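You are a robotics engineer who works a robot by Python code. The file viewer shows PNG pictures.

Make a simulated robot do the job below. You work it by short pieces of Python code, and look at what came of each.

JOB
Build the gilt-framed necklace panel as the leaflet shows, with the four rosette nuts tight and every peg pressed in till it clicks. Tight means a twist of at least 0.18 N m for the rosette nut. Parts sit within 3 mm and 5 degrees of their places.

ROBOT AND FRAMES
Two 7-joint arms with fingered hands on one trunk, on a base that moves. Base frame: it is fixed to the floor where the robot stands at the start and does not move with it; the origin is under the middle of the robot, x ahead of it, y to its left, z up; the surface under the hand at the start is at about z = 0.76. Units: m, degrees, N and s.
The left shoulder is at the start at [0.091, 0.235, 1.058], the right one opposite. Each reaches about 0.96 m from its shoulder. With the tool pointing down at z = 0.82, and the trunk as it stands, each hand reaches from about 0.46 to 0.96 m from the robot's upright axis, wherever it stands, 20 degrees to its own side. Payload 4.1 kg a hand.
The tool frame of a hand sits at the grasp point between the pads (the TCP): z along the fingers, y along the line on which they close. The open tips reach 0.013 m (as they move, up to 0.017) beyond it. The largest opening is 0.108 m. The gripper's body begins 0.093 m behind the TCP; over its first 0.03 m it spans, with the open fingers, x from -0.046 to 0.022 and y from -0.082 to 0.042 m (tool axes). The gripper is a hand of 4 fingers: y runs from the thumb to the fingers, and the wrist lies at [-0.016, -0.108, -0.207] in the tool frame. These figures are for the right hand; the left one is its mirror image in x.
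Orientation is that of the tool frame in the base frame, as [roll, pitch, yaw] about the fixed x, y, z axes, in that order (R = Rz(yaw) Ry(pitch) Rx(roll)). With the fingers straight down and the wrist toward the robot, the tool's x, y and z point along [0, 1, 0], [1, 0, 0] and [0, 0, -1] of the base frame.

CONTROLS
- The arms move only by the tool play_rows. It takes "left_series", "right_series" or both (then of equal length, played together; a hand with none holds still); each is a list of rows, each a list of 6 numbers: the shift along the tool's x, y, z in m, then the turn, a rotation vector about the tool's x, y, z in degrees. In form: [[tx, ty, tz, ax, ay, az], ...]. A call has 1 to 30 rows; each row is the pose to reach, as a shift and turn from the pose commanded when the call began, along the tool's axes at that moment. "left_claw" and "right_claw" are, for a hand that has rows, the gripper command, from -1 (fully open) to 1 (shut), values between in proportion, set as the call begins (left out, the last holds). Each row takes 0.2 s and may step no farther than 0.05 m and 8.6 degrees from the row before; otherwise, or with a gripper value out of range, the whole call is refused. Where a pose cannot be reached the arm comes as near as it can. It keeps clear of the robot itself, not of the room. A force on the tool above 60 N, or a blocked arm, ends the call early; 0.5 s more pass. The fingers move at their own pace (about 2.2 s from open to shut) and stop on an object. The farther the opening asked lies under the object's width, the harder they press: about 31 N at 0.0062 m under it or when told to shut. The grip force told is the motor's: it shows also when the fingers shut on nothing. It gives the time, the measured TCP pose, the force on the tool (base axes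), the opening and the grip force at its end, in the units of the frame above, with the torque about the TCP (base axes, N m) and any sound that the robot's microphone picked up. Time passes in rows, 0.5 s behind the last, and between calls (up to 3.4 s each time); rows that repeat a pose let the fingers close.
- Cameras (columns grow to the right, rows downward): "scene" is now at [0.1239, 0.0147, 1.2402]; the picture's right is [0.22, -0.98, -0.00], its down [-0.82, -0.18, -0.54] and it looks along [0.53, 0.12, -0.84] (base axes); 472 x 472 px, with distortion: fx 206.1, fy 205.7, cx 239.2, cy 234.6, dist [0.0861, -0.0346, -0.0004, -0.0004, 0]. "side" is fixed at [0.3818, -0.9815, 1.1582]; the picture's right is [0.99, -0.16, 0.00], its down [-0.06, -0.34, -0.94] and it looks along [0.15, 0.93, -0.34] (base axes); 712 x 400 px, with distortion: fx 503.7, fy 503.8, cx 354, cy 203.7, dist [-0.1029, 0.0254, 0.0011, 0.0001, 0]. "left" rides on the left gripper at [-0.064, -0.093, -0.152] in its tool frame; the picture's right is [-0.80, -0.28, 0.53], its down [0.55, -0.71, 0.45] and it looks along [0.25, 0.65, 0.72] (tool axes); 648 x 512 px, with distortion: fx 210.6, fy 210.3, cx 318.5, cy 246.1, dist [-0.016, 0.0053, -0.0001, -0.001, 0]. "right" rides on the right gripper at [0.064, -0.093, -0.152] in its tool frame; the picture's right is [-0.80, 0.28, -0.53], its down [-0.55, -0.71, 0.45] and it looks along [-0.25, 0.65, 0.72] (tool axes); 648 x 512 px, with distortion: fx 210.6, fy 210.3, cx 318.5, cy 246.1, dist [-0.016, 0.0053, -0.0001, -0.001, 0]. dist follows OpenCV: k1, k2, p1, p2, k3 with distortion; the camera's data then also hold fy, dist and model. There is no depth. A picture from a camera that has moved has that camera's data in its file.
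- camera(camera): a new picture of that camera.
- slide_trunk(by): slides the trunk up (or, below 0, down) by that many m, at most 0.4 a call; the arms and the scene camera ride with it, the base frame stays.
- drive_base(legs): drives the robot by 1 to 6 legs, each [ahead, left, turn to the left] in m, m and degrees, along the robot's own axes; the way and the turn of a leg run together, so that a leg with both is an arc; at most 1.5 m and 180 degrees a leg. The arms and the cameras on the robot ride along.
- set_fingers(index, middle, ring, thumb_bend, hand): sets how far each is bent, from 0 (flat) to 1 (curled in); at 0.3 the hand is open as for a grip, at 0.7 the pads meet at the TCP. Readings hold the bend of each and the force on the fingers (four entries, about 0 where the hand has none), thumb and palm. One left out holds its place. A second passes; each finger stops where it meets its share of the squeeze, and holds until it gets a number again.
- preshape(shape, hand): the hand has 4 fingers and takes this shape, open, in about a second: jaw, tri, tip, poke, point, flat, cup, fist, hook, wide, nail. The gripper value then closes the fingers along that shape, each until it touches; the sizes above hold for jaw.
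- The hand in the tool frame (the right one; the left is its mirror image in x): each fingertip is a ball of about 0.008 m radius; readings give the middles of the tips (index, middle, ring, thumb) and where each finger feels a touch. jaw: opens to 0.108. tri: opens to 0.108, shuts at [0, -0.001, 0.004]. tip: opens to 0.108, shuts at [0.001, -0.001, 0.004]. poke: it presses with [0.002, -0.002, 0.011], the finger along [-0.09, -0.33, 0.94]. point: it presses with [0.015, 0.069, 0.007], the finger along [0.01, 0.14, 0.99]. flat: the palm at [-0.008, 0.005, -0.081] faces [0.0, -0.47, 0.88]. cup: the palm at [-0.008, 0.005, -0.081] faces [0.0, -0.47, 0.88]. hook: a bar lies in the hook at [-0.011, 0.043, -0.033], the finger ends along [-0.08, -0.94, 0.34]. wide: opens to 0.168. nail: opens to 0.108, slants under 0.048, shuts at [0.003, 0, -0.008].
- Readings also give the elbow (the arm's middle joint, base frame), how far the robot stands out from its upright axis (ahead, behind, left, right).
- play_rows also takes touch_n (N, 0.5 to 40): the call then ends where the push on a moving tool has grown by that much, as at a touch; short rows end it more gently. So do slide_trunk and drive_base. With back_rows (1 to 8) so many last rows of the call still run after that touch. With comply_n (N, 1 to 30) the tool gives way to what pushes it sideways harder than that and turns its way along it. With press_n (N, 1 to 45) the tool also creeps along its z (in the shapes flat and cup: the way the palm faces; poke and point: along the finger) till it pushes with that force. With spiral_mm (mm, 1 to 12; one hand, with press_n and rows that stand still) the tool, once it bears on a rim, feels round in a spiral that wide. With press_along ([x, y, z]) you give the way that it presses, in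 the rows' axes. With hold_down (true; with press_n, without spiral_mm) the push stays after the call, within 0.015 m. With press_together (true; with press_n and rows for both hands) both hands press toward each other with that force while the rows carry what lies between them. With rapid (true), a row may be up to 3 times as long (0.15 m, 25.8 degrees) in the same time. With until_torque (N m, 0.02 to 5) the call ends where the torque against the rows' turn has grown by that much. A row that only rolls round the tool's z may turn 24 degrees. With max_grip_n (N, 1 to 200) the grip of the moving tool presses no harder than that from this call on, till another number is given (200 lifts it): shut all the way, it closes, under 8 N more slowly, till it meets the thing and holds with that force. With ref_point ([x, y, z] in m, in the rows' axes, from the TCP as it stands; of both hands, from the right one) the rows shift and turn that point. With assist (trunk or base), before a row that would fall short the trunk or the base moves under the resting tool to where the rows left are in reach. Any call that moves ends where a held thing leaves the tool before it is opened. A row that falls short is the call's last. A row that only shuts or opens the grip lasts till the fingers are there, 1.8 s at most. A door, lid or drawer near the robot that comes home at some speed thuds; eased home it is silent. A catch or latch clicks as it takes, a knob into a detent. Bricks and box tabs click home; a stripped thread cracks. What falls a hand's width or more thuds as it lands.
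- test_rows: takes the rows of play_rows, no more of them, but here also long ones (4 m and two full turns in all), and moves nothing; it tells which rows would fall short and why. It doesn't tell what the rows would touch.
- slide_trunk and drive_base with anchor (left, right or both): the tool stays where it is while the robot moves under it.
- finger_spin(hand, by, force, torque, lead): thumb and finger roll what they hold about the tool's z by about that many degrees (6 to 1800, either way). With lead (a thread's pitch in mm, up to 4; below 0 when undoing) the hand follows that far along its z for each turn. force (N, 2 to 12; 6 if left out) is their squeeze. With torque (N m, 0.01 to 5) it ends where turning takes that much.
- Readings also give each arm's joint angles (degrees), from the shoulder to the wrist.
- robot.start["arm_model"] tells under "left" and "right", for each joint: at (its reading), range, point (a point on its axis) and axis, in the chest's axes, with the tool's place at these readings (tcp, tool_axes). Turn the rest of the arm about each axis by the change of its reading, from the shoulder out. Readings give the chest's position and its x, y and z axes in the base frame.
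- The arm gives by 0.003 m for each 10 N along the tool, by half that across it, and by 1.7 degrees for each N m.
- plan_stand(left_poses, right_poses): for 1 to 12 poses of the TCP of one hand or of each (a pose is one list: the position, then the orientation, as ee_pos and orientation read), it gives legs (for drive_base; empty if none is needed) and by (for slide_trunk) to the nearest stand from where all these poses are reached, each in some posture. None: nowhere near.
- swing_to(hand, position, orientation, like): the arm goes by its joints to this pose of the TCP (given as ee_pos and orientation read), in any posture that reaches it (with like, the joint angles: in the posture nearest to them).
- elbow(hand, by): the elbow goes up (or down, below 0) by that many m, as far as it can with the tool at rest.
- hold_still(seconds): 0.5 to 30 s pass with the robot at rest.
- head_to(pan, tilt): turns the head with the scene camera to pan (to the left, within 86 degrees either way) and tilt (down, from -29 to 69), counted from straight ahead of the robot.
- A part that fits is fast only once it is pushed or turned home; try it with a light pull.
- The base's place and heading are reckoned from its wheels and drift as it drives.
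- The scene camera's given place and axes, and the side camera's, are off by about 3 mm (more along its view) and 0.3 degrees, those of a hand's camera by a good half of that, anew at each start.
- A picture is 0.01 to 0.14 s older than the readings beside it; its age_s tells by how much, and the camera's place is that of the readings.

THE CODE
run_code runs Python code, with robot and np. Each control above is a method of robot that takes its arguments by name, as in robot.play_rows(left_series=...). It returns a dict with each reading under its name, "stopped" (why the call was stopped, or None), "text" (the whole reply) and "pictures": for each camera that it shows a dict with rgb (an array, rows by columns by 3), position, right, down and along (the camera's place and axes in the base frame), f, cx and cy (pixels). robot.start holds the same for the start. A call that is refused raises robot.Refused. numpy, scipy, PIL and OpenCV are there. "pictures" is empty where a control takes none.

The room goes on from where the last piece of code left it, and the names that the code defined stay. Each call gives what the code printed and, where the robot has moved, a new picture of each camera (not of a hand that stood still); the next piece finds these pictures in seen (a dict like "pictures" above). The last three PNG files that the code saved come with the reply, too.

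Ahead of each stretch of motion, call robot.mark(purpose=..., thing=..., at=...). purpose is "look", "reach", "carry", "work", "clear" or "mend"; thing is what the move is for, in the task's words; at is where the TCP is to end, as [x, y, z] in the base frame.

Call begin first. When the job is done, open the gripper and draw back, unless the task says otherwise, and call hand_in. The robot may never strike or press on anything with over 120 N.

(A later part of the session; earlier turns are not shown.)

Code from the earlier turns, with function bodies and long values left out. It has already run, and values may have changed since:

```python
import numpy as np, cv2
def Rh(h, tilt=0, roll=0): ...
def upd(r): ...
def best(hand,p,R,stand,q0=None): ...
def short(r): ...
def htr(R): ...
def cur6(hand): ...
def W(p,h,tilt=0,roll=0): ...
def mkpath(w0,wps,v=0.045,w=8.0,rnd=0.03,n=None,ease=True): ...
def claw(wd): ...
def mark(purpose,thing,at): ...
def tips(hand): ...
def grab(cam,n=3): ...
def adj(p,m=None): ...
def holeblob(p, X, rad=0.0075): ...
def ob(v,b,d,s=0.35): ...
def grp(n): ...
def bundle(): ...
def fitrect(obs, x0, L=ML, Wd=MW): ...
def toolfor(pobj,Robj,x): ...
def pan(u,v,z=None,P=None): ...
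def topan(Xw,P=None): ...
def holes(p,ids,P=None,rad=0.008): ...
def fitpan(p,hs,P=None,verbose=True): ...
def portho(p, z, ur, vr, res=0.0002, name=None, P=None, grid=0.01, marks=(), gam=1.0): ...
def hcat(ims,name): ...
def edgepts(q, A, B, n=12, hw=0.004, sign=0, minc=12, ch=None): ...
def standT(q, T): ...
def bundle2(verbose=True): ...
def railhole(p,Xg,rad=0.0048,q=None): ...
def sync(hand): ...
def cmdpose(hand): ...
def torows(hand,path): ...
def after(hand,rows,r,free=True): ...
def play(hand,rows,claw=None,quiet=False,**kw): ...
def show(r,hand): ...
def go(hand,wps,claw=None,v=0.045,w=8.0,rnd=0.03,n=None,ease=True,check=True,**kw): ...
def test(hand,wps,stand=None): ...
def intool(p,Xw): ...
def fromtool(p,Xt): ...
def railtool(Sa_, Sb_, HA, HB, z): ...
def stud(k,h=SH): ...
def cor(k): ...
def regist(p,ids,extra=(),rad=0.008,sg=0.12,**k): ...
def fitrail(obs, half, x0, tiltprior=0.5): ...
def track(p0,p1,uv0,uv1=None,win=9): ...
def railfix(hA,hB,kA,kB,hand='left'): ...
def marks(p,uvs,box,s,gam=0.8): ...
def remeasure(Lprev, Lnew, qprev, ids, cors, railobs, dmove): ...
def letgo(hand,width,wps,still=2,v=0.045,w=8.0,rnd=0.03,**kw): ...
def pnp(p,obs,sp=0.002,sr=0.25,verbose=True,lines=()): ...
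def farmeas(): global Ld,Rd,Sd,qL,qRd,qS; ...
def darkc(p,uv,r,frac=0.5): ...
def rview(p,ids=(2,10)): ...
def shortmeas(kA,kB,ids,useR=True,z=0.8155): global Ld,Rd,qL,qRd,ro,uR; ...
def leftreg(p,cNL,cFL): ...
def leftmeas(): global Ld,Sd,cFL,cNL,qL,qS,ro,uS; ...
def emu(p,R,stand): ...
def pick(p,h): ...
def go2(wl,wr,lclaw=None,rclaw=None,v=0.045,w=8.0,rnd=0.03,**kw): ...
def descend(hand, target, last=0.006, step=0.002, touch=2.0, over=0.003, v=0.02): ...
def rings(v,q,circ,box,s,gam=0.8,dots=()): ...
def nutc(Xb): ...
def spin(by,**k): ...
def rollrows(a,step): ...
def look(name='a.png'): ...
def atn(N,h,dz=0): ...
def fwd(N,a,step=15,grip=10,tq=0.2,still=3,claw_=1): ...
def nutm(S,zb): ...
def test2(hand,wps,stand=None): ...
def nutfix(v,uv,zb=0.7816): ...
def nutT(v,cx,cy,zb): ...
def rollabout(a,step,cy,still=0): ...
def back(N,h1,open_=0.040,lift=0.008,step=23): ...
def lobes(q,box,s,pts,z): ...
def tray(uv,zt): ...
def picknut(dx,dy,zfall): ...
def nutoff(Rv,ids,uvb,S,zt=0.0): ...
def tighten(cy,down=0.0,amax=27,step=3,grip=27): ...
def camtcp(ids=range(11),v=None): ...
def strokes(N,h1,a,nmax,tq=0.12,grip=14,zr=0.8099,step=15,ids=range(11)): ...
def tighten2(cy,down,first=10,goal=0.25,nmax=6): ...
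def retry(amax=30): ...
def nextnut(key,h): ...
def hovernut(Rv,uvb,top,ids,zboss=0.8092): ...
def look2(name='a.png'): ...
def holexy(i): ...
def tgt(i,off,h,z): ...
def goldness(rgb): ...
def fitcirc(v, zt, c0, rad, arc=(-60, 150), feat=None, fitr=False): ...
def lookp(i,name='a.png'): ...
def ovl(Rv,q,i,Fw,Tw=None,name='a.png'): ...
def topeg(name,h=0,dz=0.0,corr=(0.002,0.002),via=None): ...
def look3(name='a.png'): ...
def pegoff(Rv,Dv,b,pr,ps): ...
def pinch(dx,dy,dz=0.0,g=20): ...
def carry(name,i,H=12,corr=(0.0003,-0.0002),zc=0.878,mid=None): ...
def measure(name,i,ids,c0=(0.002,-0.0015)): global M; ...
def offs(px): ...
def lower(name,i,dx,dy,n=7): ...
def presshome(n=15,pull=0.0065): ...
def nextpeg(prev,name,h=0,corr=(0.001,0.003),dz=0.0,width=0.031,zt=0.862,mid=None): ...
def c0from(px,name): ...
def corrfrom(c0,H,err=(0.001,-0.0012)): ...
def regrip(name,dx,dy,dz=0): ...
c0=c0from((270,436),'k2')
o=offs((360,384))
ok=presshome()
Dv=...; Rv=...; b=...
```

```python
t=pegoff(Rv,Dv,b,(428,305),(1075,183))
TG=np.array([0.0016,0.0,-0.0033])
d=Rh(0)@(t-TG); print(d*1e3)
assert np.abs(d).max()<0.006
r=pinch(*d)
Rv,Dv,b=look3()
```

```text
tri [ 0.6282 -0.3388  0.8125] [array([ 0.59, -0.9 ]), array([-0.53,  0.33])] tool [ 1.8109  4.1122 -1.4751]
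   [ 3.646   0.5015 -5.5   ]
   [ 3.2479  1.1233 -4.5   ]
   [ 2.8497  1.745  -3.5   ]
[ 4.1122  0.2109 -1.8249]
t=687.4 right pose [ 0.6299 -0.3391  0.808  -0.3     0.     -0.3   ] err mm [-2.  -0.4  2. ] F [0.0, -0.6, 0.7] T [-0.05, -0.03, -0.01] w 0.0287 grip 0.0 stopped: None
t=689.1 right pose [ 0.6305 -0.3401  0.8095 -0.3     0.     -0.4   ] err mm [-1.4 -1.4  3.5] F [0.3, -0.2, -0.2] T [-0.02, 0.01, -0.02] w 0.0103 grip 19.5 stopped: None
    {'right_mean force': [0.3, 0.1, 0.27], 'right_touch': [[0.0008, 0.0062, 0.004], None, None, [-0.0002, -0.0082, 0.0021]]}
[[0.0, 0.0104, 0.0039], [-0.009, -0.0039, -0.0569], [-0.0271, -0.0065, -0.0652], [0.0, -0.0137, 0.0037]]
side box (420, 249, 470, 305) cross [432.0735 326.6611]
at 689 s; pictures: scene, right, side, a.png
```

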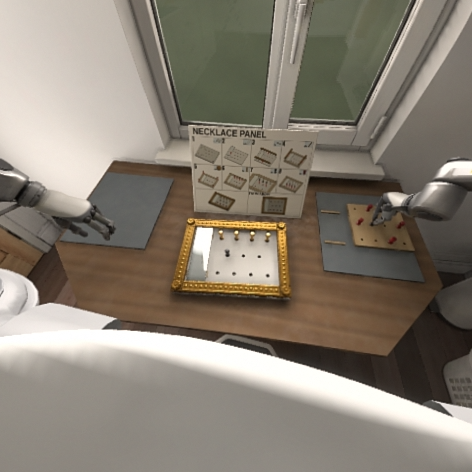

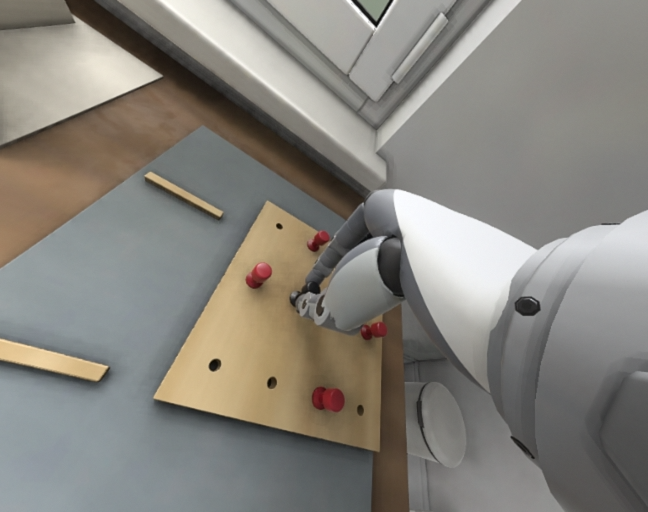

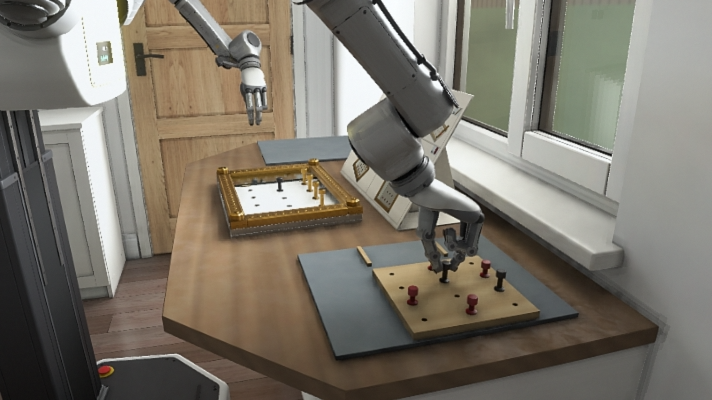

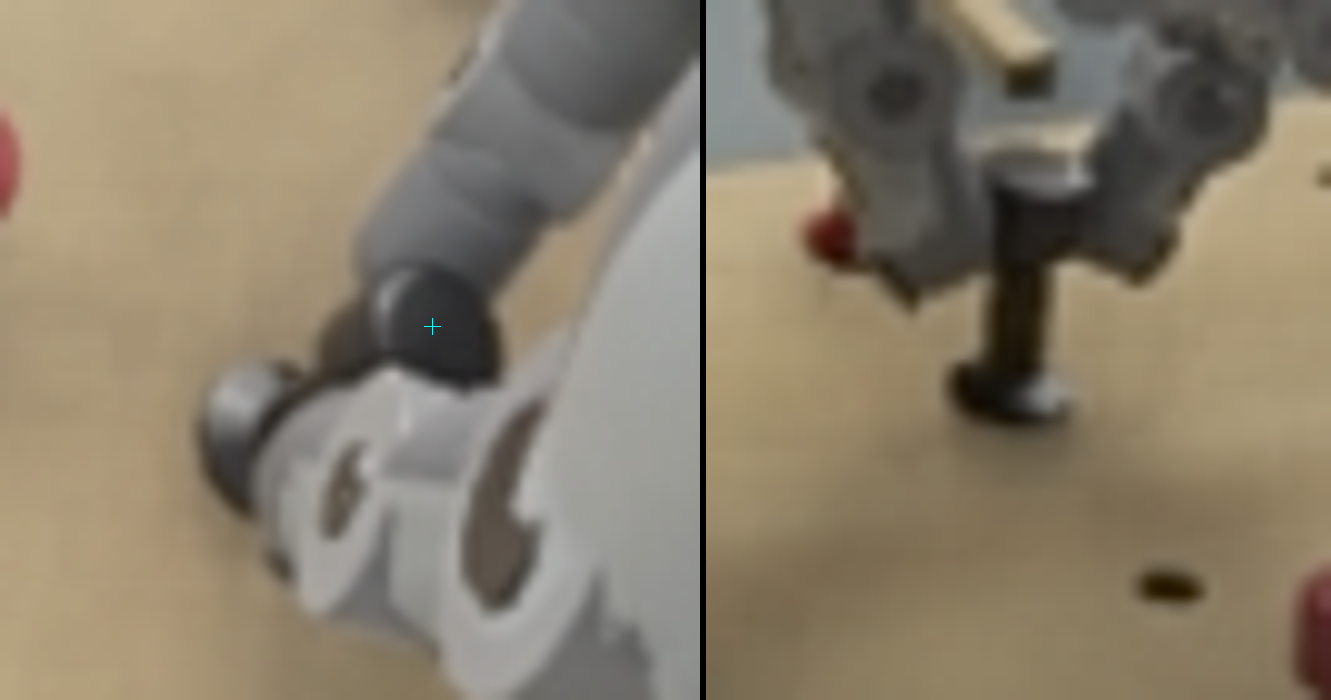

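```python
c0=c0from((268,440),'k1')
r=carry('k1',5,corr=corrfrom(c0,12,err=(0.0,-0.0005)),zc=0.872,mid=[W((0.52,-0.18,0.874),5)])
measure('k1',5,[7,8,9,10],c0=c0)
```

```text
c0 [ 0.9414 -0.9112 28.5   ]
t=692.8 right pose [ 0.4044  0.0929  0.8219 11.7003 -0.2    -0.2   ] err mm [ 0.6  1.3 -0.1] F [-0.9, 0.2, -0.5] T [-0.02, -0.01, 0.03] w 0.0098 grip 19.8 stopped: None
    {'right_touch': [[0.0003, 0.0064, 0.0042], None, None, [-0.0006, -0.0067, 0.0033]]}
16 rows
tcp [0.4046 0.092  0.82  ] reading [0.4044 0.0929 0.8219] flange-hole mm [ 0.8538  0.8595 11.8715]
red centre [348.8 384. ] cyan centre [351.9986 403.7311] hole [266.0871 453.2127]
at 693 s; pictures: scene, right, side, a.png
```

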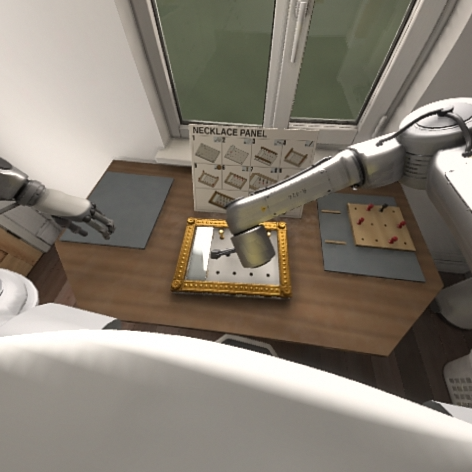

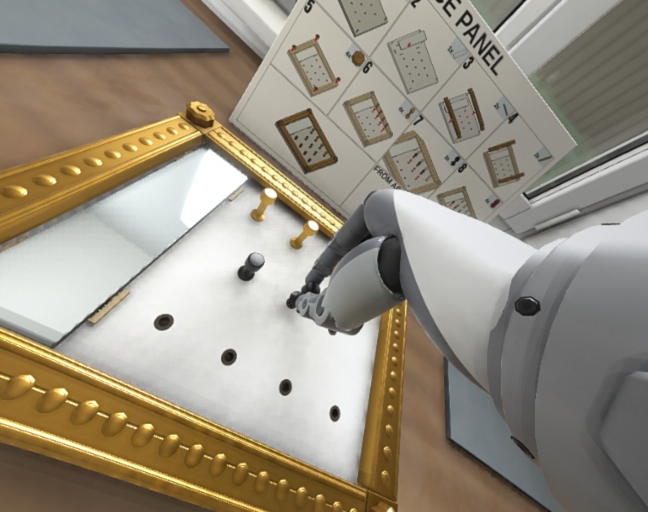

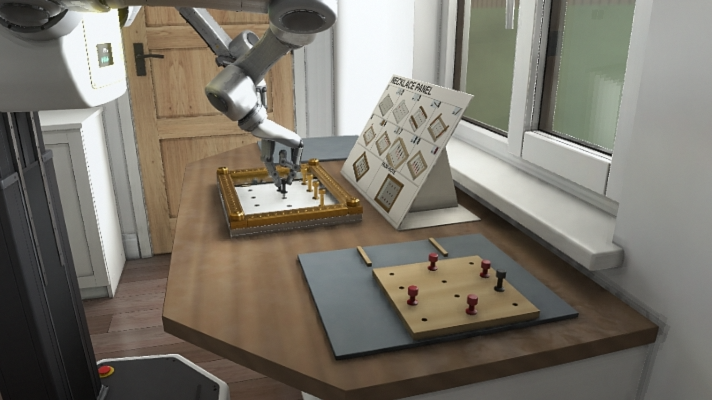

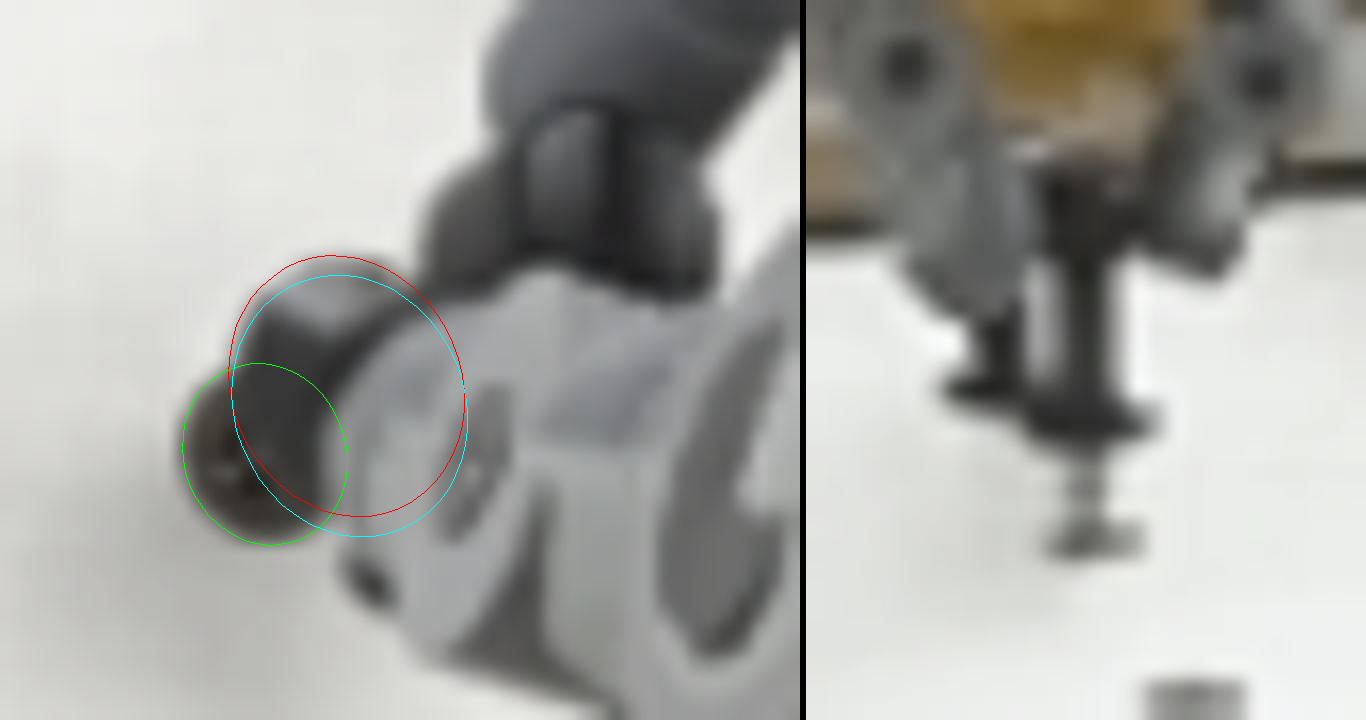

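```python
o=offs((351,394))
r=lower('k1',5,0.0003,-0.0007,n=8)
measure('k1',5,[7,8,9,10],c0=c0)
```

```text
flange-hole mm [ 0.4466  0.3936 11.8715]
t=694.6 right pose [ 0.4053  0.0907  0.8153 11.8002 -0.2    -0.1   ] err mm [0. 0. 0.] F [0.7, -0.4, 0.5] T [-0.05, -0.03, 0.0] w 0.0095 grip 20.4 stopped: stopped in row 6 (right hand): the force on the tool changed by as much as was asked; the commanded pose now lies on the row's line, as far along as the tool got
    {'right_touch': [[0.0006, 0.0056, 0.0036], None, None, [0.0002, -0.0076, 0.0023]]}
tcp [0.4051 0.0908 0.8141] reading [0.4053 0.0907 0.8153] flange-hole mm [ 1.3866 -0.2922  6.0135]
red centre [348.8 384. ] cyan centre [333.5196 397.9382] hole [289.5048 423.7339]
at 695 s; pictures: scene, right, side, a.png
```

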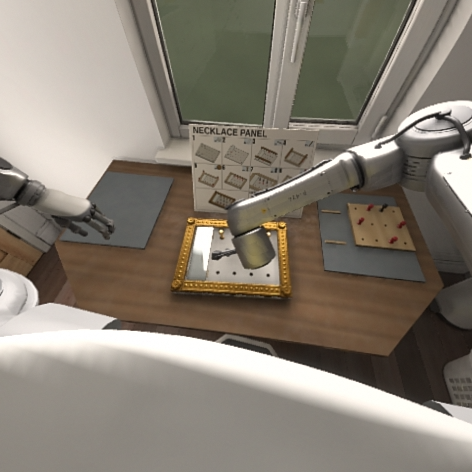

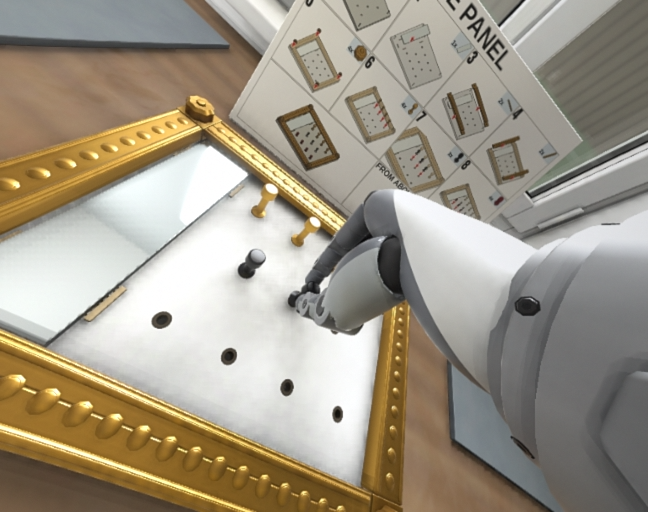

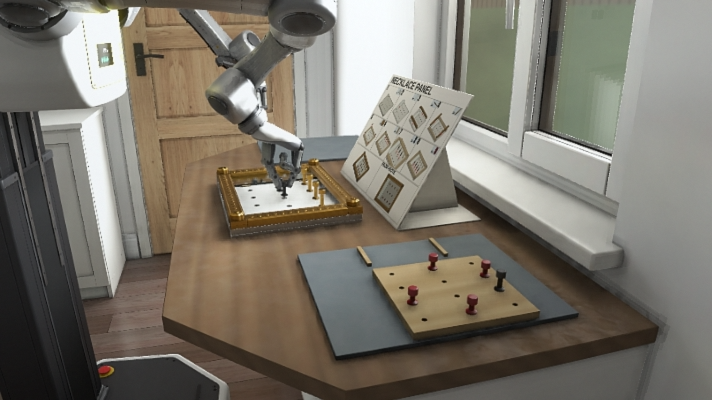

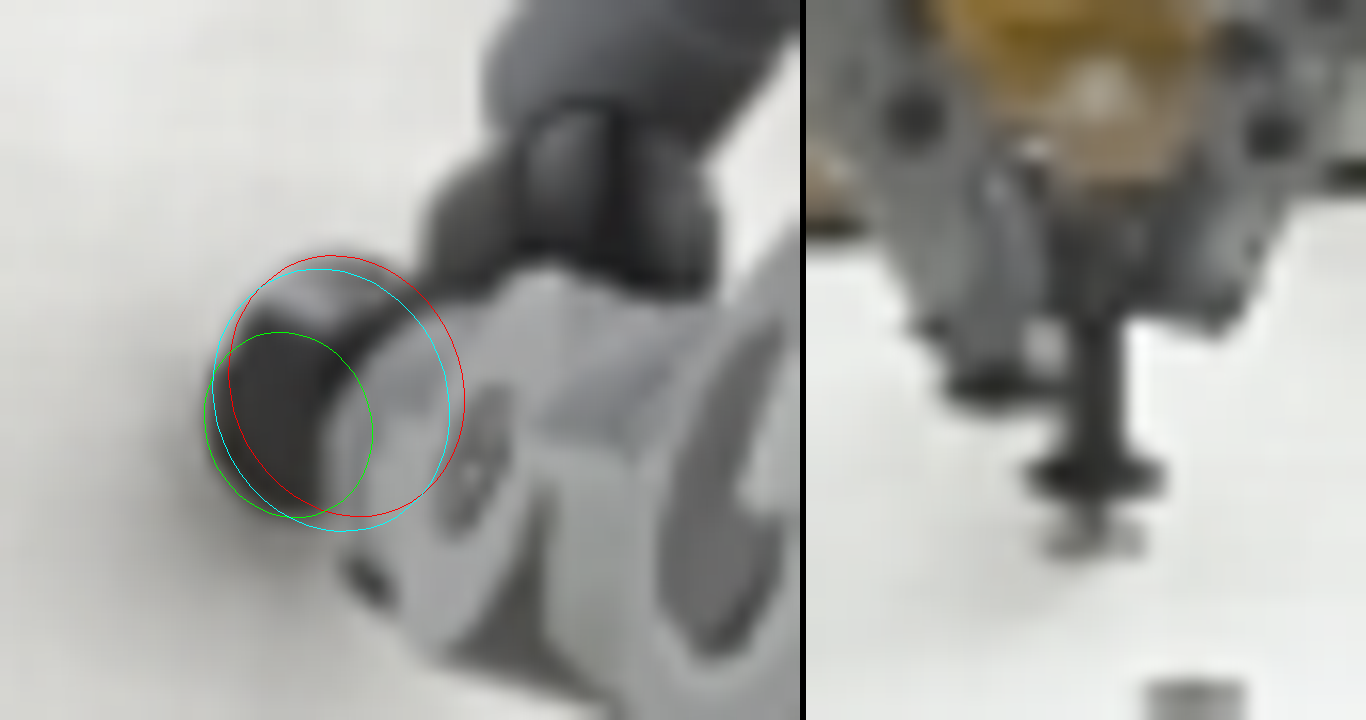

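```python
ok=presshome(); print(ok)
if ok:
    r=nextpeg('k1','k0',corr=(0.001,0.0025),dz=-0.001,width=0.03,mid=[W((0.53,-0.18,0.86),6)],zt=0.856)
    Rv,Dv,b=look3()
```

```text
t=696.3 right pose [ 0.405   0.0912  0.8077 11.8003 -0.3    -0.1   ] err mm [0. 0. 0.] F [-1.1, -0.1, 9.3] T [0.0, 0.02, 0.0] w 0.0101 grip 19.6 stopped: None
    {'right_mean force': [-0.7, 0.05, 8.82], 'right_touch': [[0.001, 0.0059, 0.0043], None, None, [-0.0009, -0.0082, 0.0028]], 'heard': 'snap'}
heard: snap z 0.8077
t=697.6 right pose [ 0.4042  0.0901  0.8088 11.8003 -0.3    -0.1   ] err mm [-0.8 -1.1 -5.5] F [1.1, 0.9, -5.6] T [-0.02, -0.02, 0.01] w 0.0099 grip 20.1 stopped: None
    {'right_mean force': [0.67, 1.04, -5.41], 'right_touch': [[0.0014, 0.0057, 0.0037], None, None, [0.0002, -0.008, 0.0035]]}
pull -5.41 dz 0.0010999999999999899
True
t=700.7 right pose [ 0.4051  0.0895  0.8409 11.7997  0.3    -0.1   ] err mm [ 1.2 -1.2 -0.4] F [0.2, -0.5, -0.6] T [0.01, -0.03, -0.01] w 0.0316 grip 0.1 stopped: None
t=704.1 right pose [ 0.7056 -0.3806  0.8082  0.0995  0.2    -0.3   ] err mm [ 2.5 -3.4  0.6] F [0.2, 0.2, 0.2] T [-0.01, -0.02, 0.02] w 0.0316 grip 0.1 stopped: None
side box (477, 258, 527, 314) cross [432.0735 326.6611]
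at 704 s; pictures: scene, right, side, a.png
```

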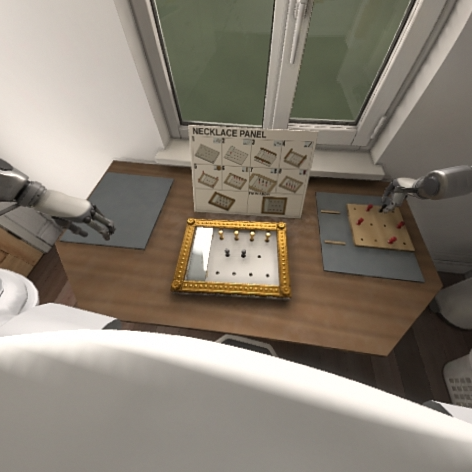

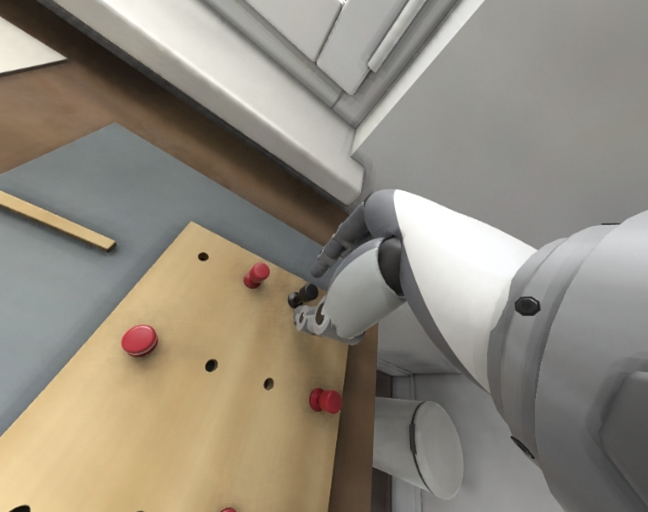

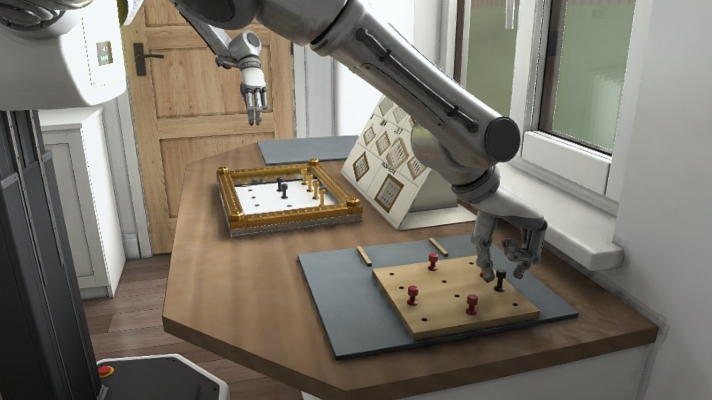

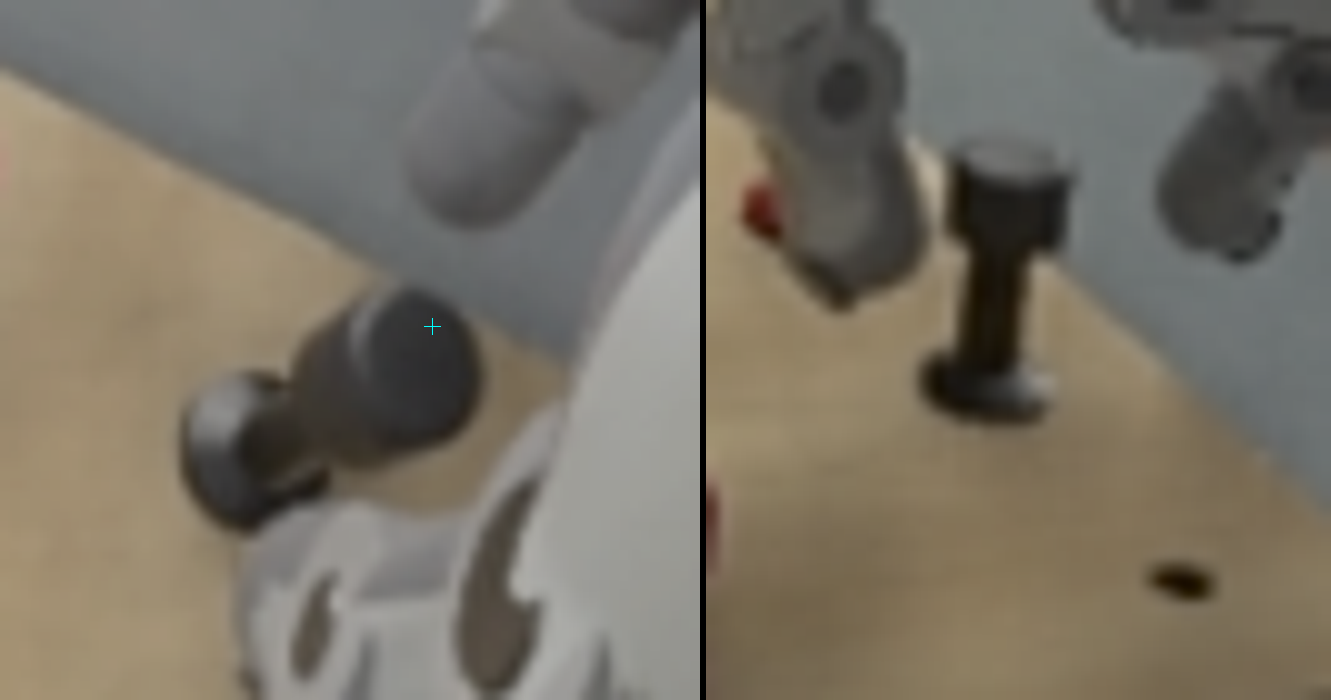

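```python
t=pegoff(Rv,Dv,b,(414,362),(1010,163))
d=Rh(0)@(t-TG); print(d*1e3)
assert np.abs(d).max()<0.006
r=pinch(*(d*0.8))
Rv,Dv,b=look3()
```

```text
tri [ 0.7012 -0.378   0.8135] [array([ 0.55, -0.68]), array([-0.44,  0.24])] tool [ 2.8357 -4.1886 -5.6135]
   [ 3.0484 -4.9602 -5.5   ]
   [ 2.6462 -4.3754 -4.5   ]
   [ 2.244  -3.7906 -3.5   ]
[-4.1886  1.2357  2.3135]
t=704.7 right pose [ 0.7003 -0.3788  0.812   0.1997  0.1    -0.3   ] err mm [ 0.6 -2.6  2.5] F [0.7, 0.0, -0.3] T [0.0, 0.02, -0.02] w 0.0316 grip 0.1 stopped: None
t=706.4 right pose [ 0.7005 -0.3789  0.8118  0.1995  0.2    -0.3   ] err mm [ 0.8 -2.7  2.3] F [0.5, -0.6, 0.0] T [0.01, -0.02, 0.01] w 0.011 grip 20.3 stopped: None
    {'right_mean force': [0.14, 0.1, 0.01], 'right_touch': [[0.0008, 0.0061, 0.004], None, None, [-0.0011, -0.0081, 0.0028]]}
[[0.0004, 0.011, 0.004], [-0.0087, -0.0043, -0.0566], [-0.0268, -0.0076, -0.0639], [0.0002, -0.0133, 0.0031]]
side box (473, 256, 523, 312) cross [432.0735 326.6611]
at 706 s; pictures: scene, right, side, a.png
```

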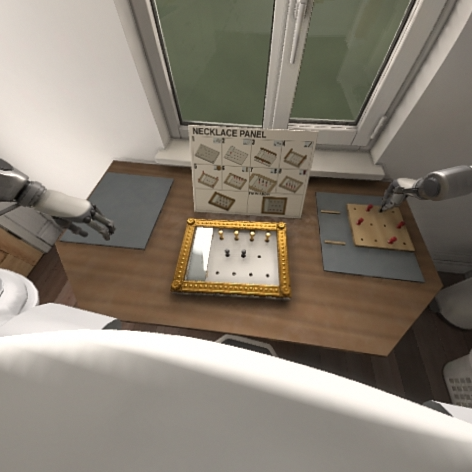

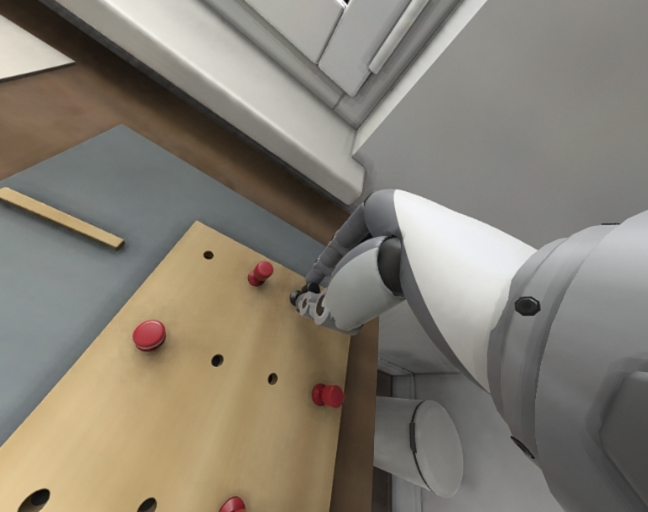

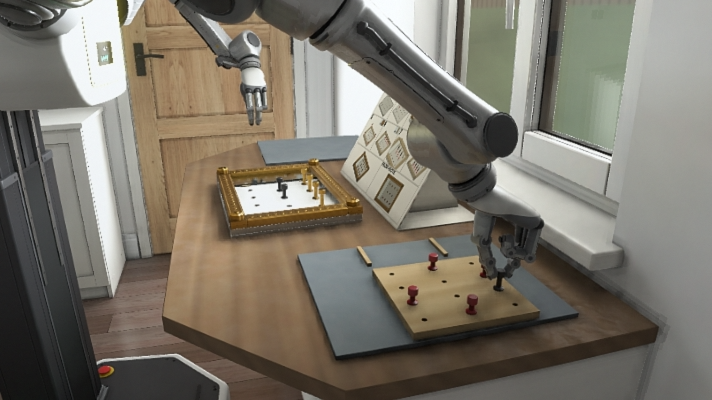

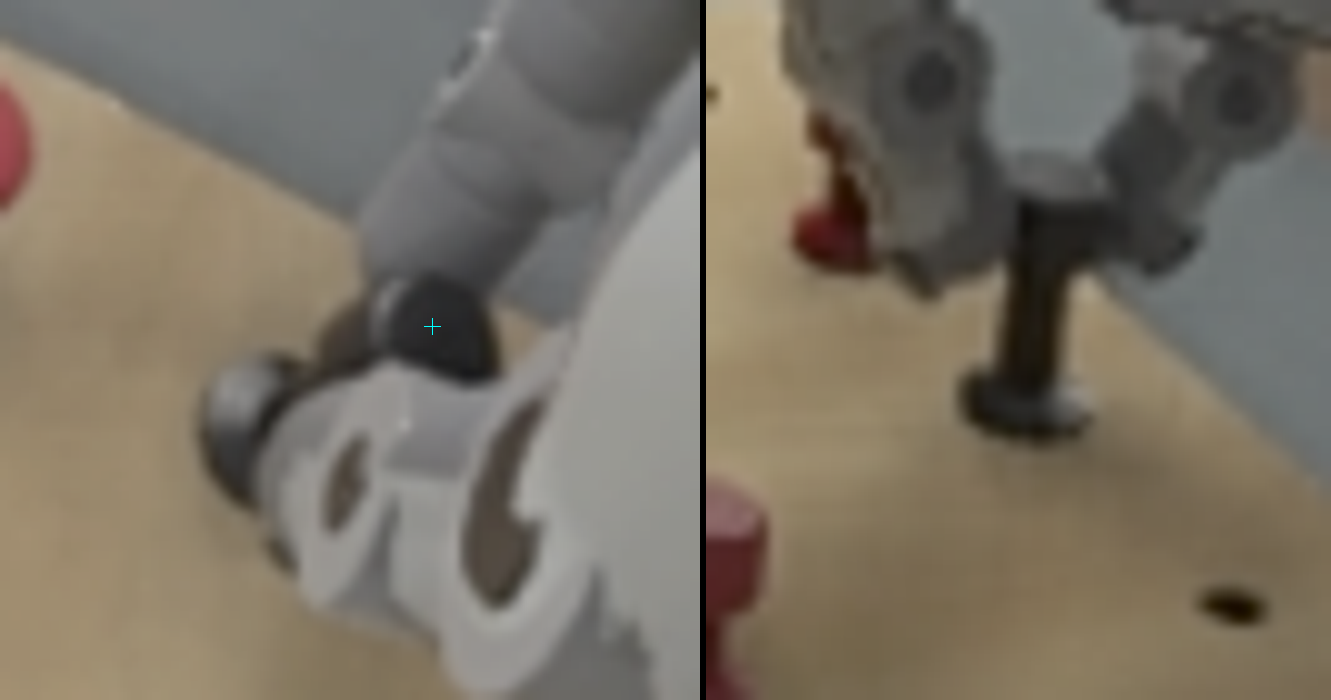

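```python
c0=c0from((271,432),'k0')
r=carry('k0',6,corr=corrfrom(c0,12,err=(0.0005,-0.0005)),zc=0.872,mid=[W((0.53,-0.19,0.874),5)])
measure('k0',6,[7,8,9,10],c0=c0)
```

```text
c0 [ 0.9666 -0.022  28.5   ]
t=710.1 right pose [ 0.4123  0.0386  0.8247 11.8004  0.5     0.1   ] err mm [1.5 0.5 2.7] F [-0.4, -0.8, 0.1] T [0.0, 0.02, -0.04] w 0.0108 grip 8.7 stopped: None
    {'right_touch': [[0.0021, 0.0073, 0.0042], None, None, [0.0, -0.008, 0.0032]]}
16 rows
tcp [0.4121 0.0386 0.8228] reading [0.4123 0.0386 0.8247] flange-hole mm [ 0.5727  0.9712 14.6999]
red centre [353.6 371.2] cyan centre [360.4304 388.6288] hole [256.6206 447.9557]
at 710 s; pictures: scene, right, side, a.png
```

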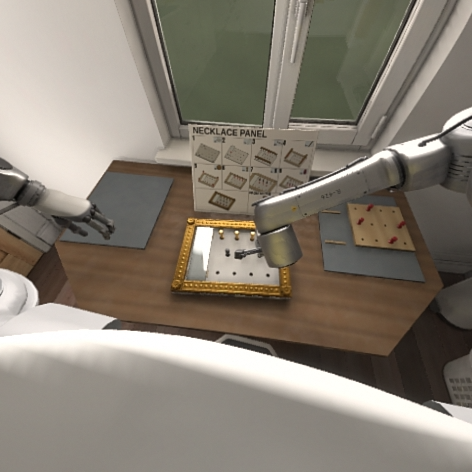

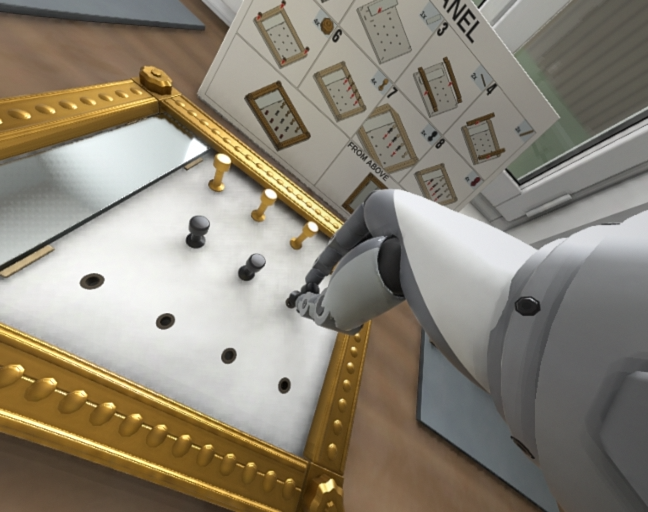

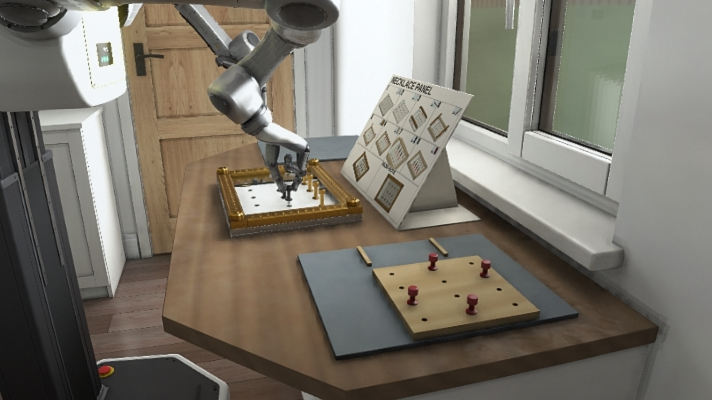

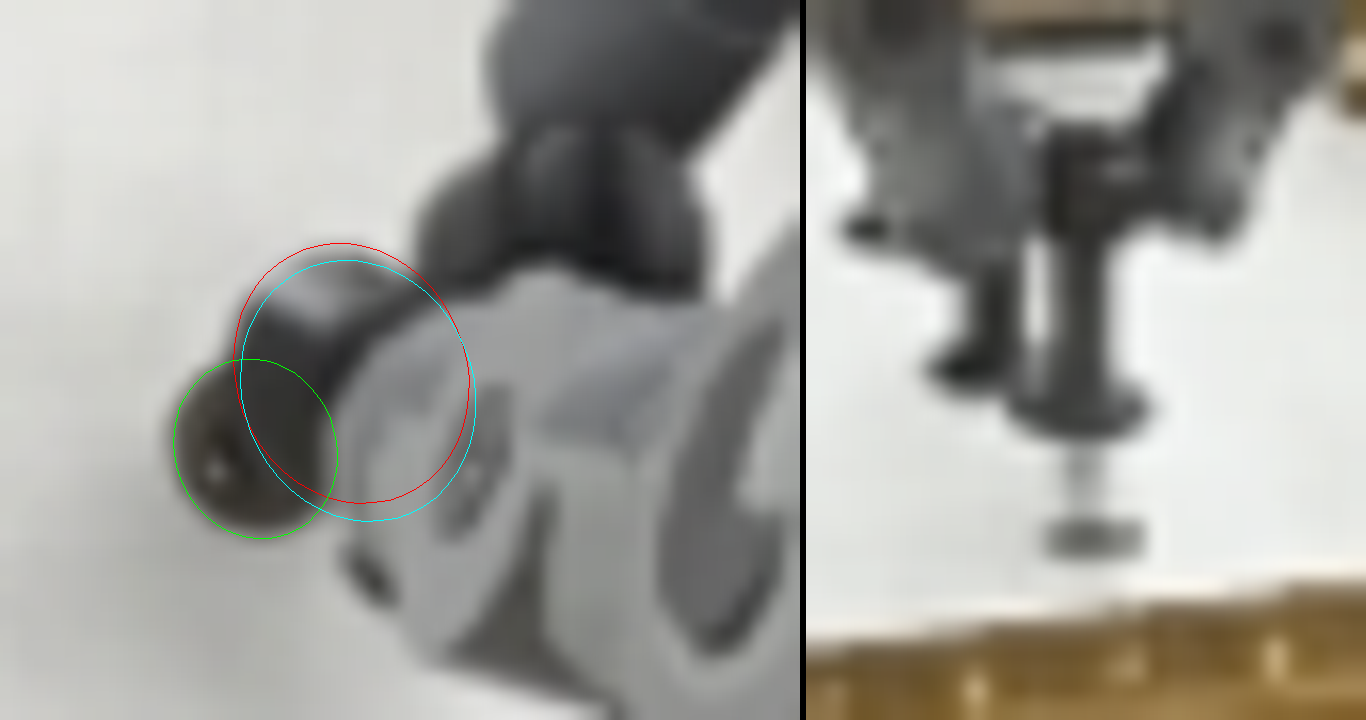

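```python
o=offs((351,388))
r=lower('k0',6,0.0006,-0.0004,n=8)
measure('k0',6,[7,8,9,10],c0=c0)
```

```text
flange-hole mm [-0.3909  0.5069 14.6999]
t=711.9 right pose [ 0.412   0.0373  0.8184 11.8003  0.4     0.1   ] err mm [0. 0. 0.] F [-0.3, 0.5, 0.1] T [0.03, 0.0, -0.01] w 0.0107 grip 13.3 stopped: stopped in row 6 (right hand): the force on the tool changed by as much as was asked; the commanded pose now lies on the row's line, as far along as the tool got
    {'right_touch': [[0.0008, 0.0062, 0.0045], None, None, [-0.0001, -0.0078, 0.0026]]}
tcp [0.4128 0.0373 0.8165] reading [0.412  0.0373 0.8184] flange-hole mm [ 1.2353 -0.1978  8.4003]
red centre [353.6 371.2] cyan centre [340.6737 384.2178] hole [280.5909 419.2326]
at 712 s; pictures: scene, right, side, a.png
```

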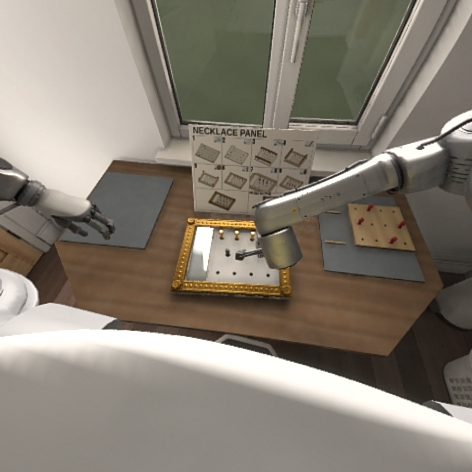

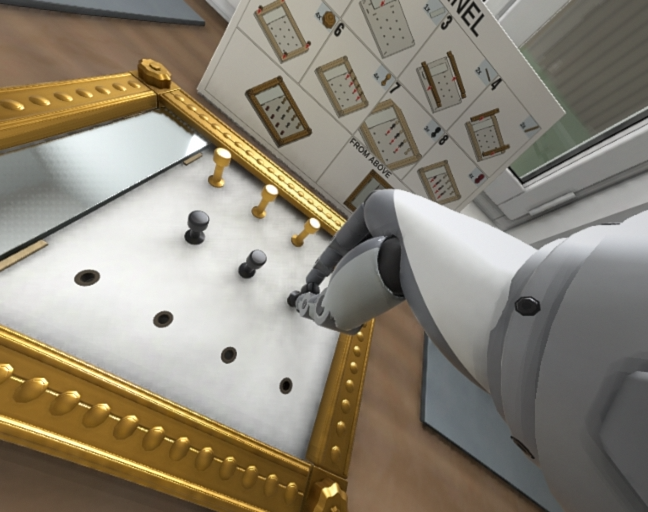

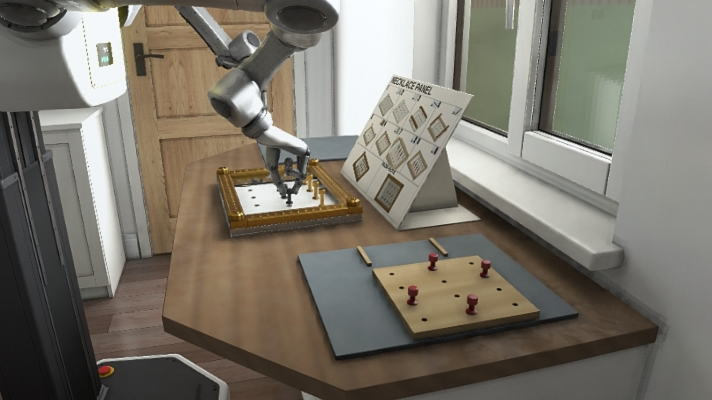

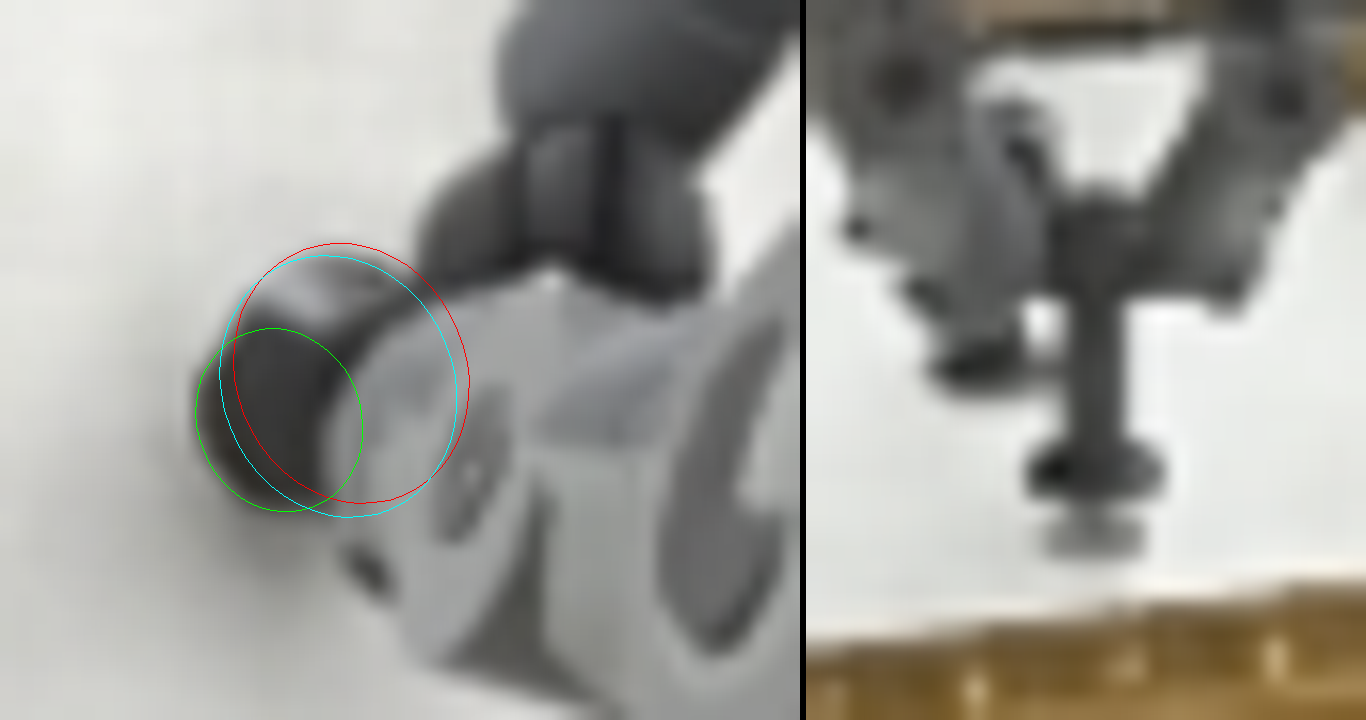

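```python
ok=presshome(); print(ok)
measure('k0',6,[7,8,9,10],c0=c0)
```

```text
t=713.3 right pose [ 0.4127  0.0364  0.8092 11.8007  0.4     0.2   ] err mm [0. 0. 0.] F [-0.2, 0.3, 9.0] T [0.02, -0.01, 0.04] w 0.0106 grip 20.2 stopped: None
    {'right_mean force': [0.48, 0.34, 7.66], 'right_touch': [[0.0005, 0.0066, 0.0039], None, None, [0.0, -0.0075, 0.0036]], 'heard': 'snap'}
heard: snap z 0.8092
t=714.6 right pose [ 0.412   0.0368  0.8099 11.8003  0.4     0.1   ] err mm [-0.7  0.4 -5.3] F [1.1, 0.4, -3.5] T [0.01, -0.07, -0.05] w 0.0097 grip 19.5 stopped: None
    {'right_mean force': [1.23, 0.87, -3.23], 'right_touch': [[0.0027, 0.0071, 0.0045], None, None, [-0.0003, -0.0081, 0.003]]}
pull -3.23 dz 0.0006999999999999229
True
tcp [0.4121 0.0378 0.8095] reading [0.412  0.0368 0.8099] flange-hole mm [0.5728 0.2355 1.4465]
red centre [353.6 371.2] cyan centre [351.5801 380.7327] hole [340.927  386.9538]
at 715 s; pictures: scene, right, side, a.png
```

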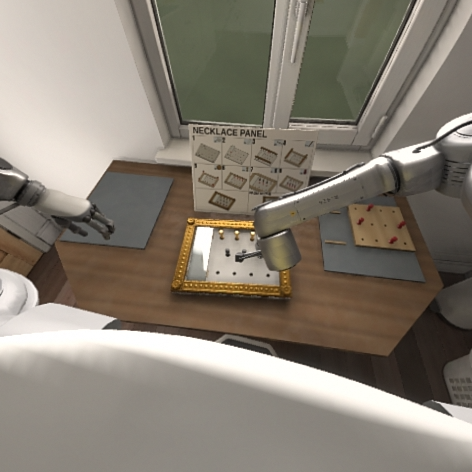

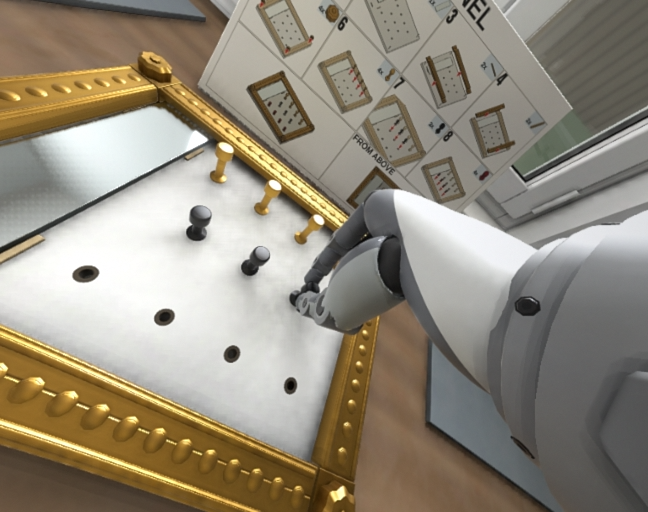

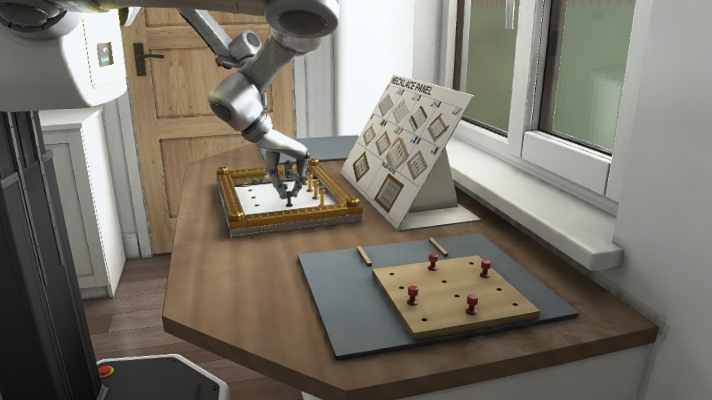

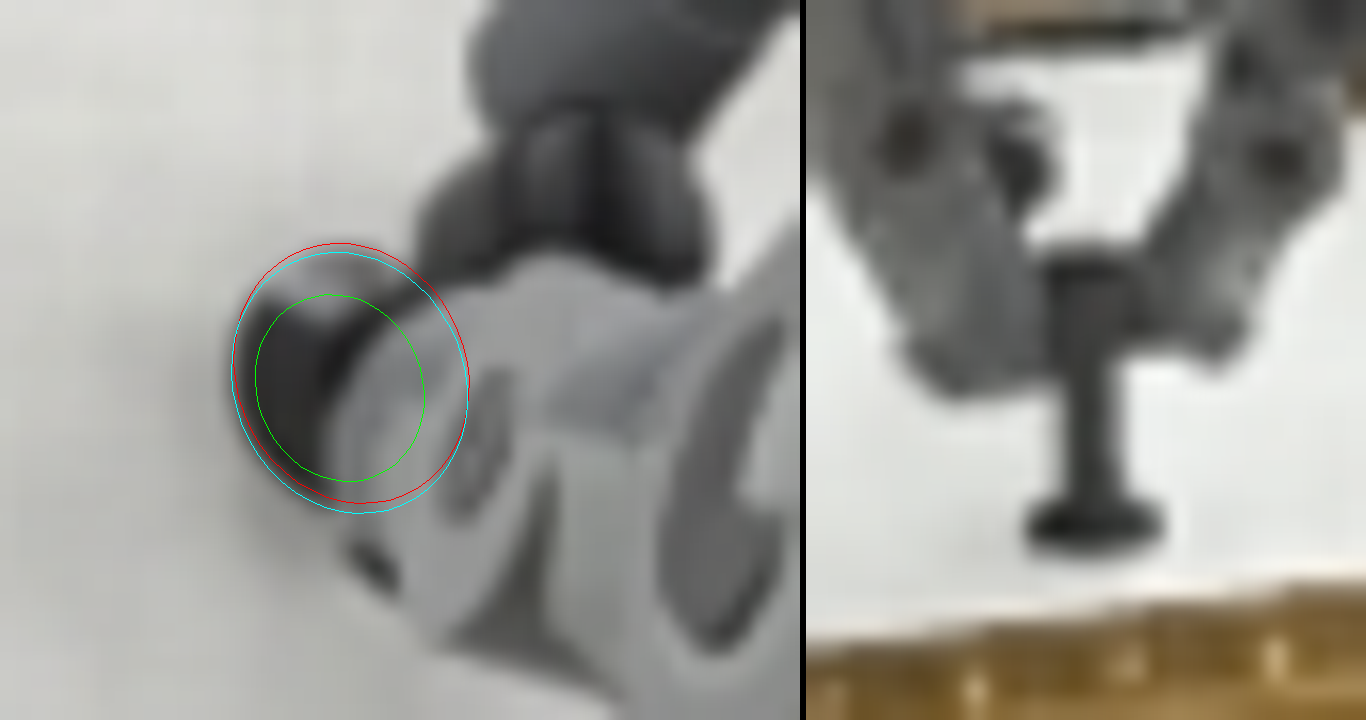

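```python
r=nextpeg('k0','r1',corr=(0.0003,0.0028),dz=0.0,width=0.03,mid=[W((0.52,-0.16,0.856),6)],zt=0.854)
Rv,Dv,b=look3()
```

```text
t=717.0 right pose [ 0.4116  0.0359  0.8417 12.      0.     -0.3   ] err mm [-0.2 -1.3  0.7] F [-0.1, -0.4, 0.2] T [-0.01, 0.0, 0.02] w 0.0318 grip 0.0 stopped: None
t=719.6 right pose [ 0.6257 -0.2951  0.805   0.1997  0.1    -0.3   ] err mm [ 2.1 -0.6  3. ] F [-0.7, -0.5, 0.2] T [0.01, 0.02, -0.01] w 0.0318 grip 0.0 stopped: None
side box (408, 238, 458, 294) cross [432.0735 326.6611]
at 720 s; pictures: scene, right, side, a.png
```

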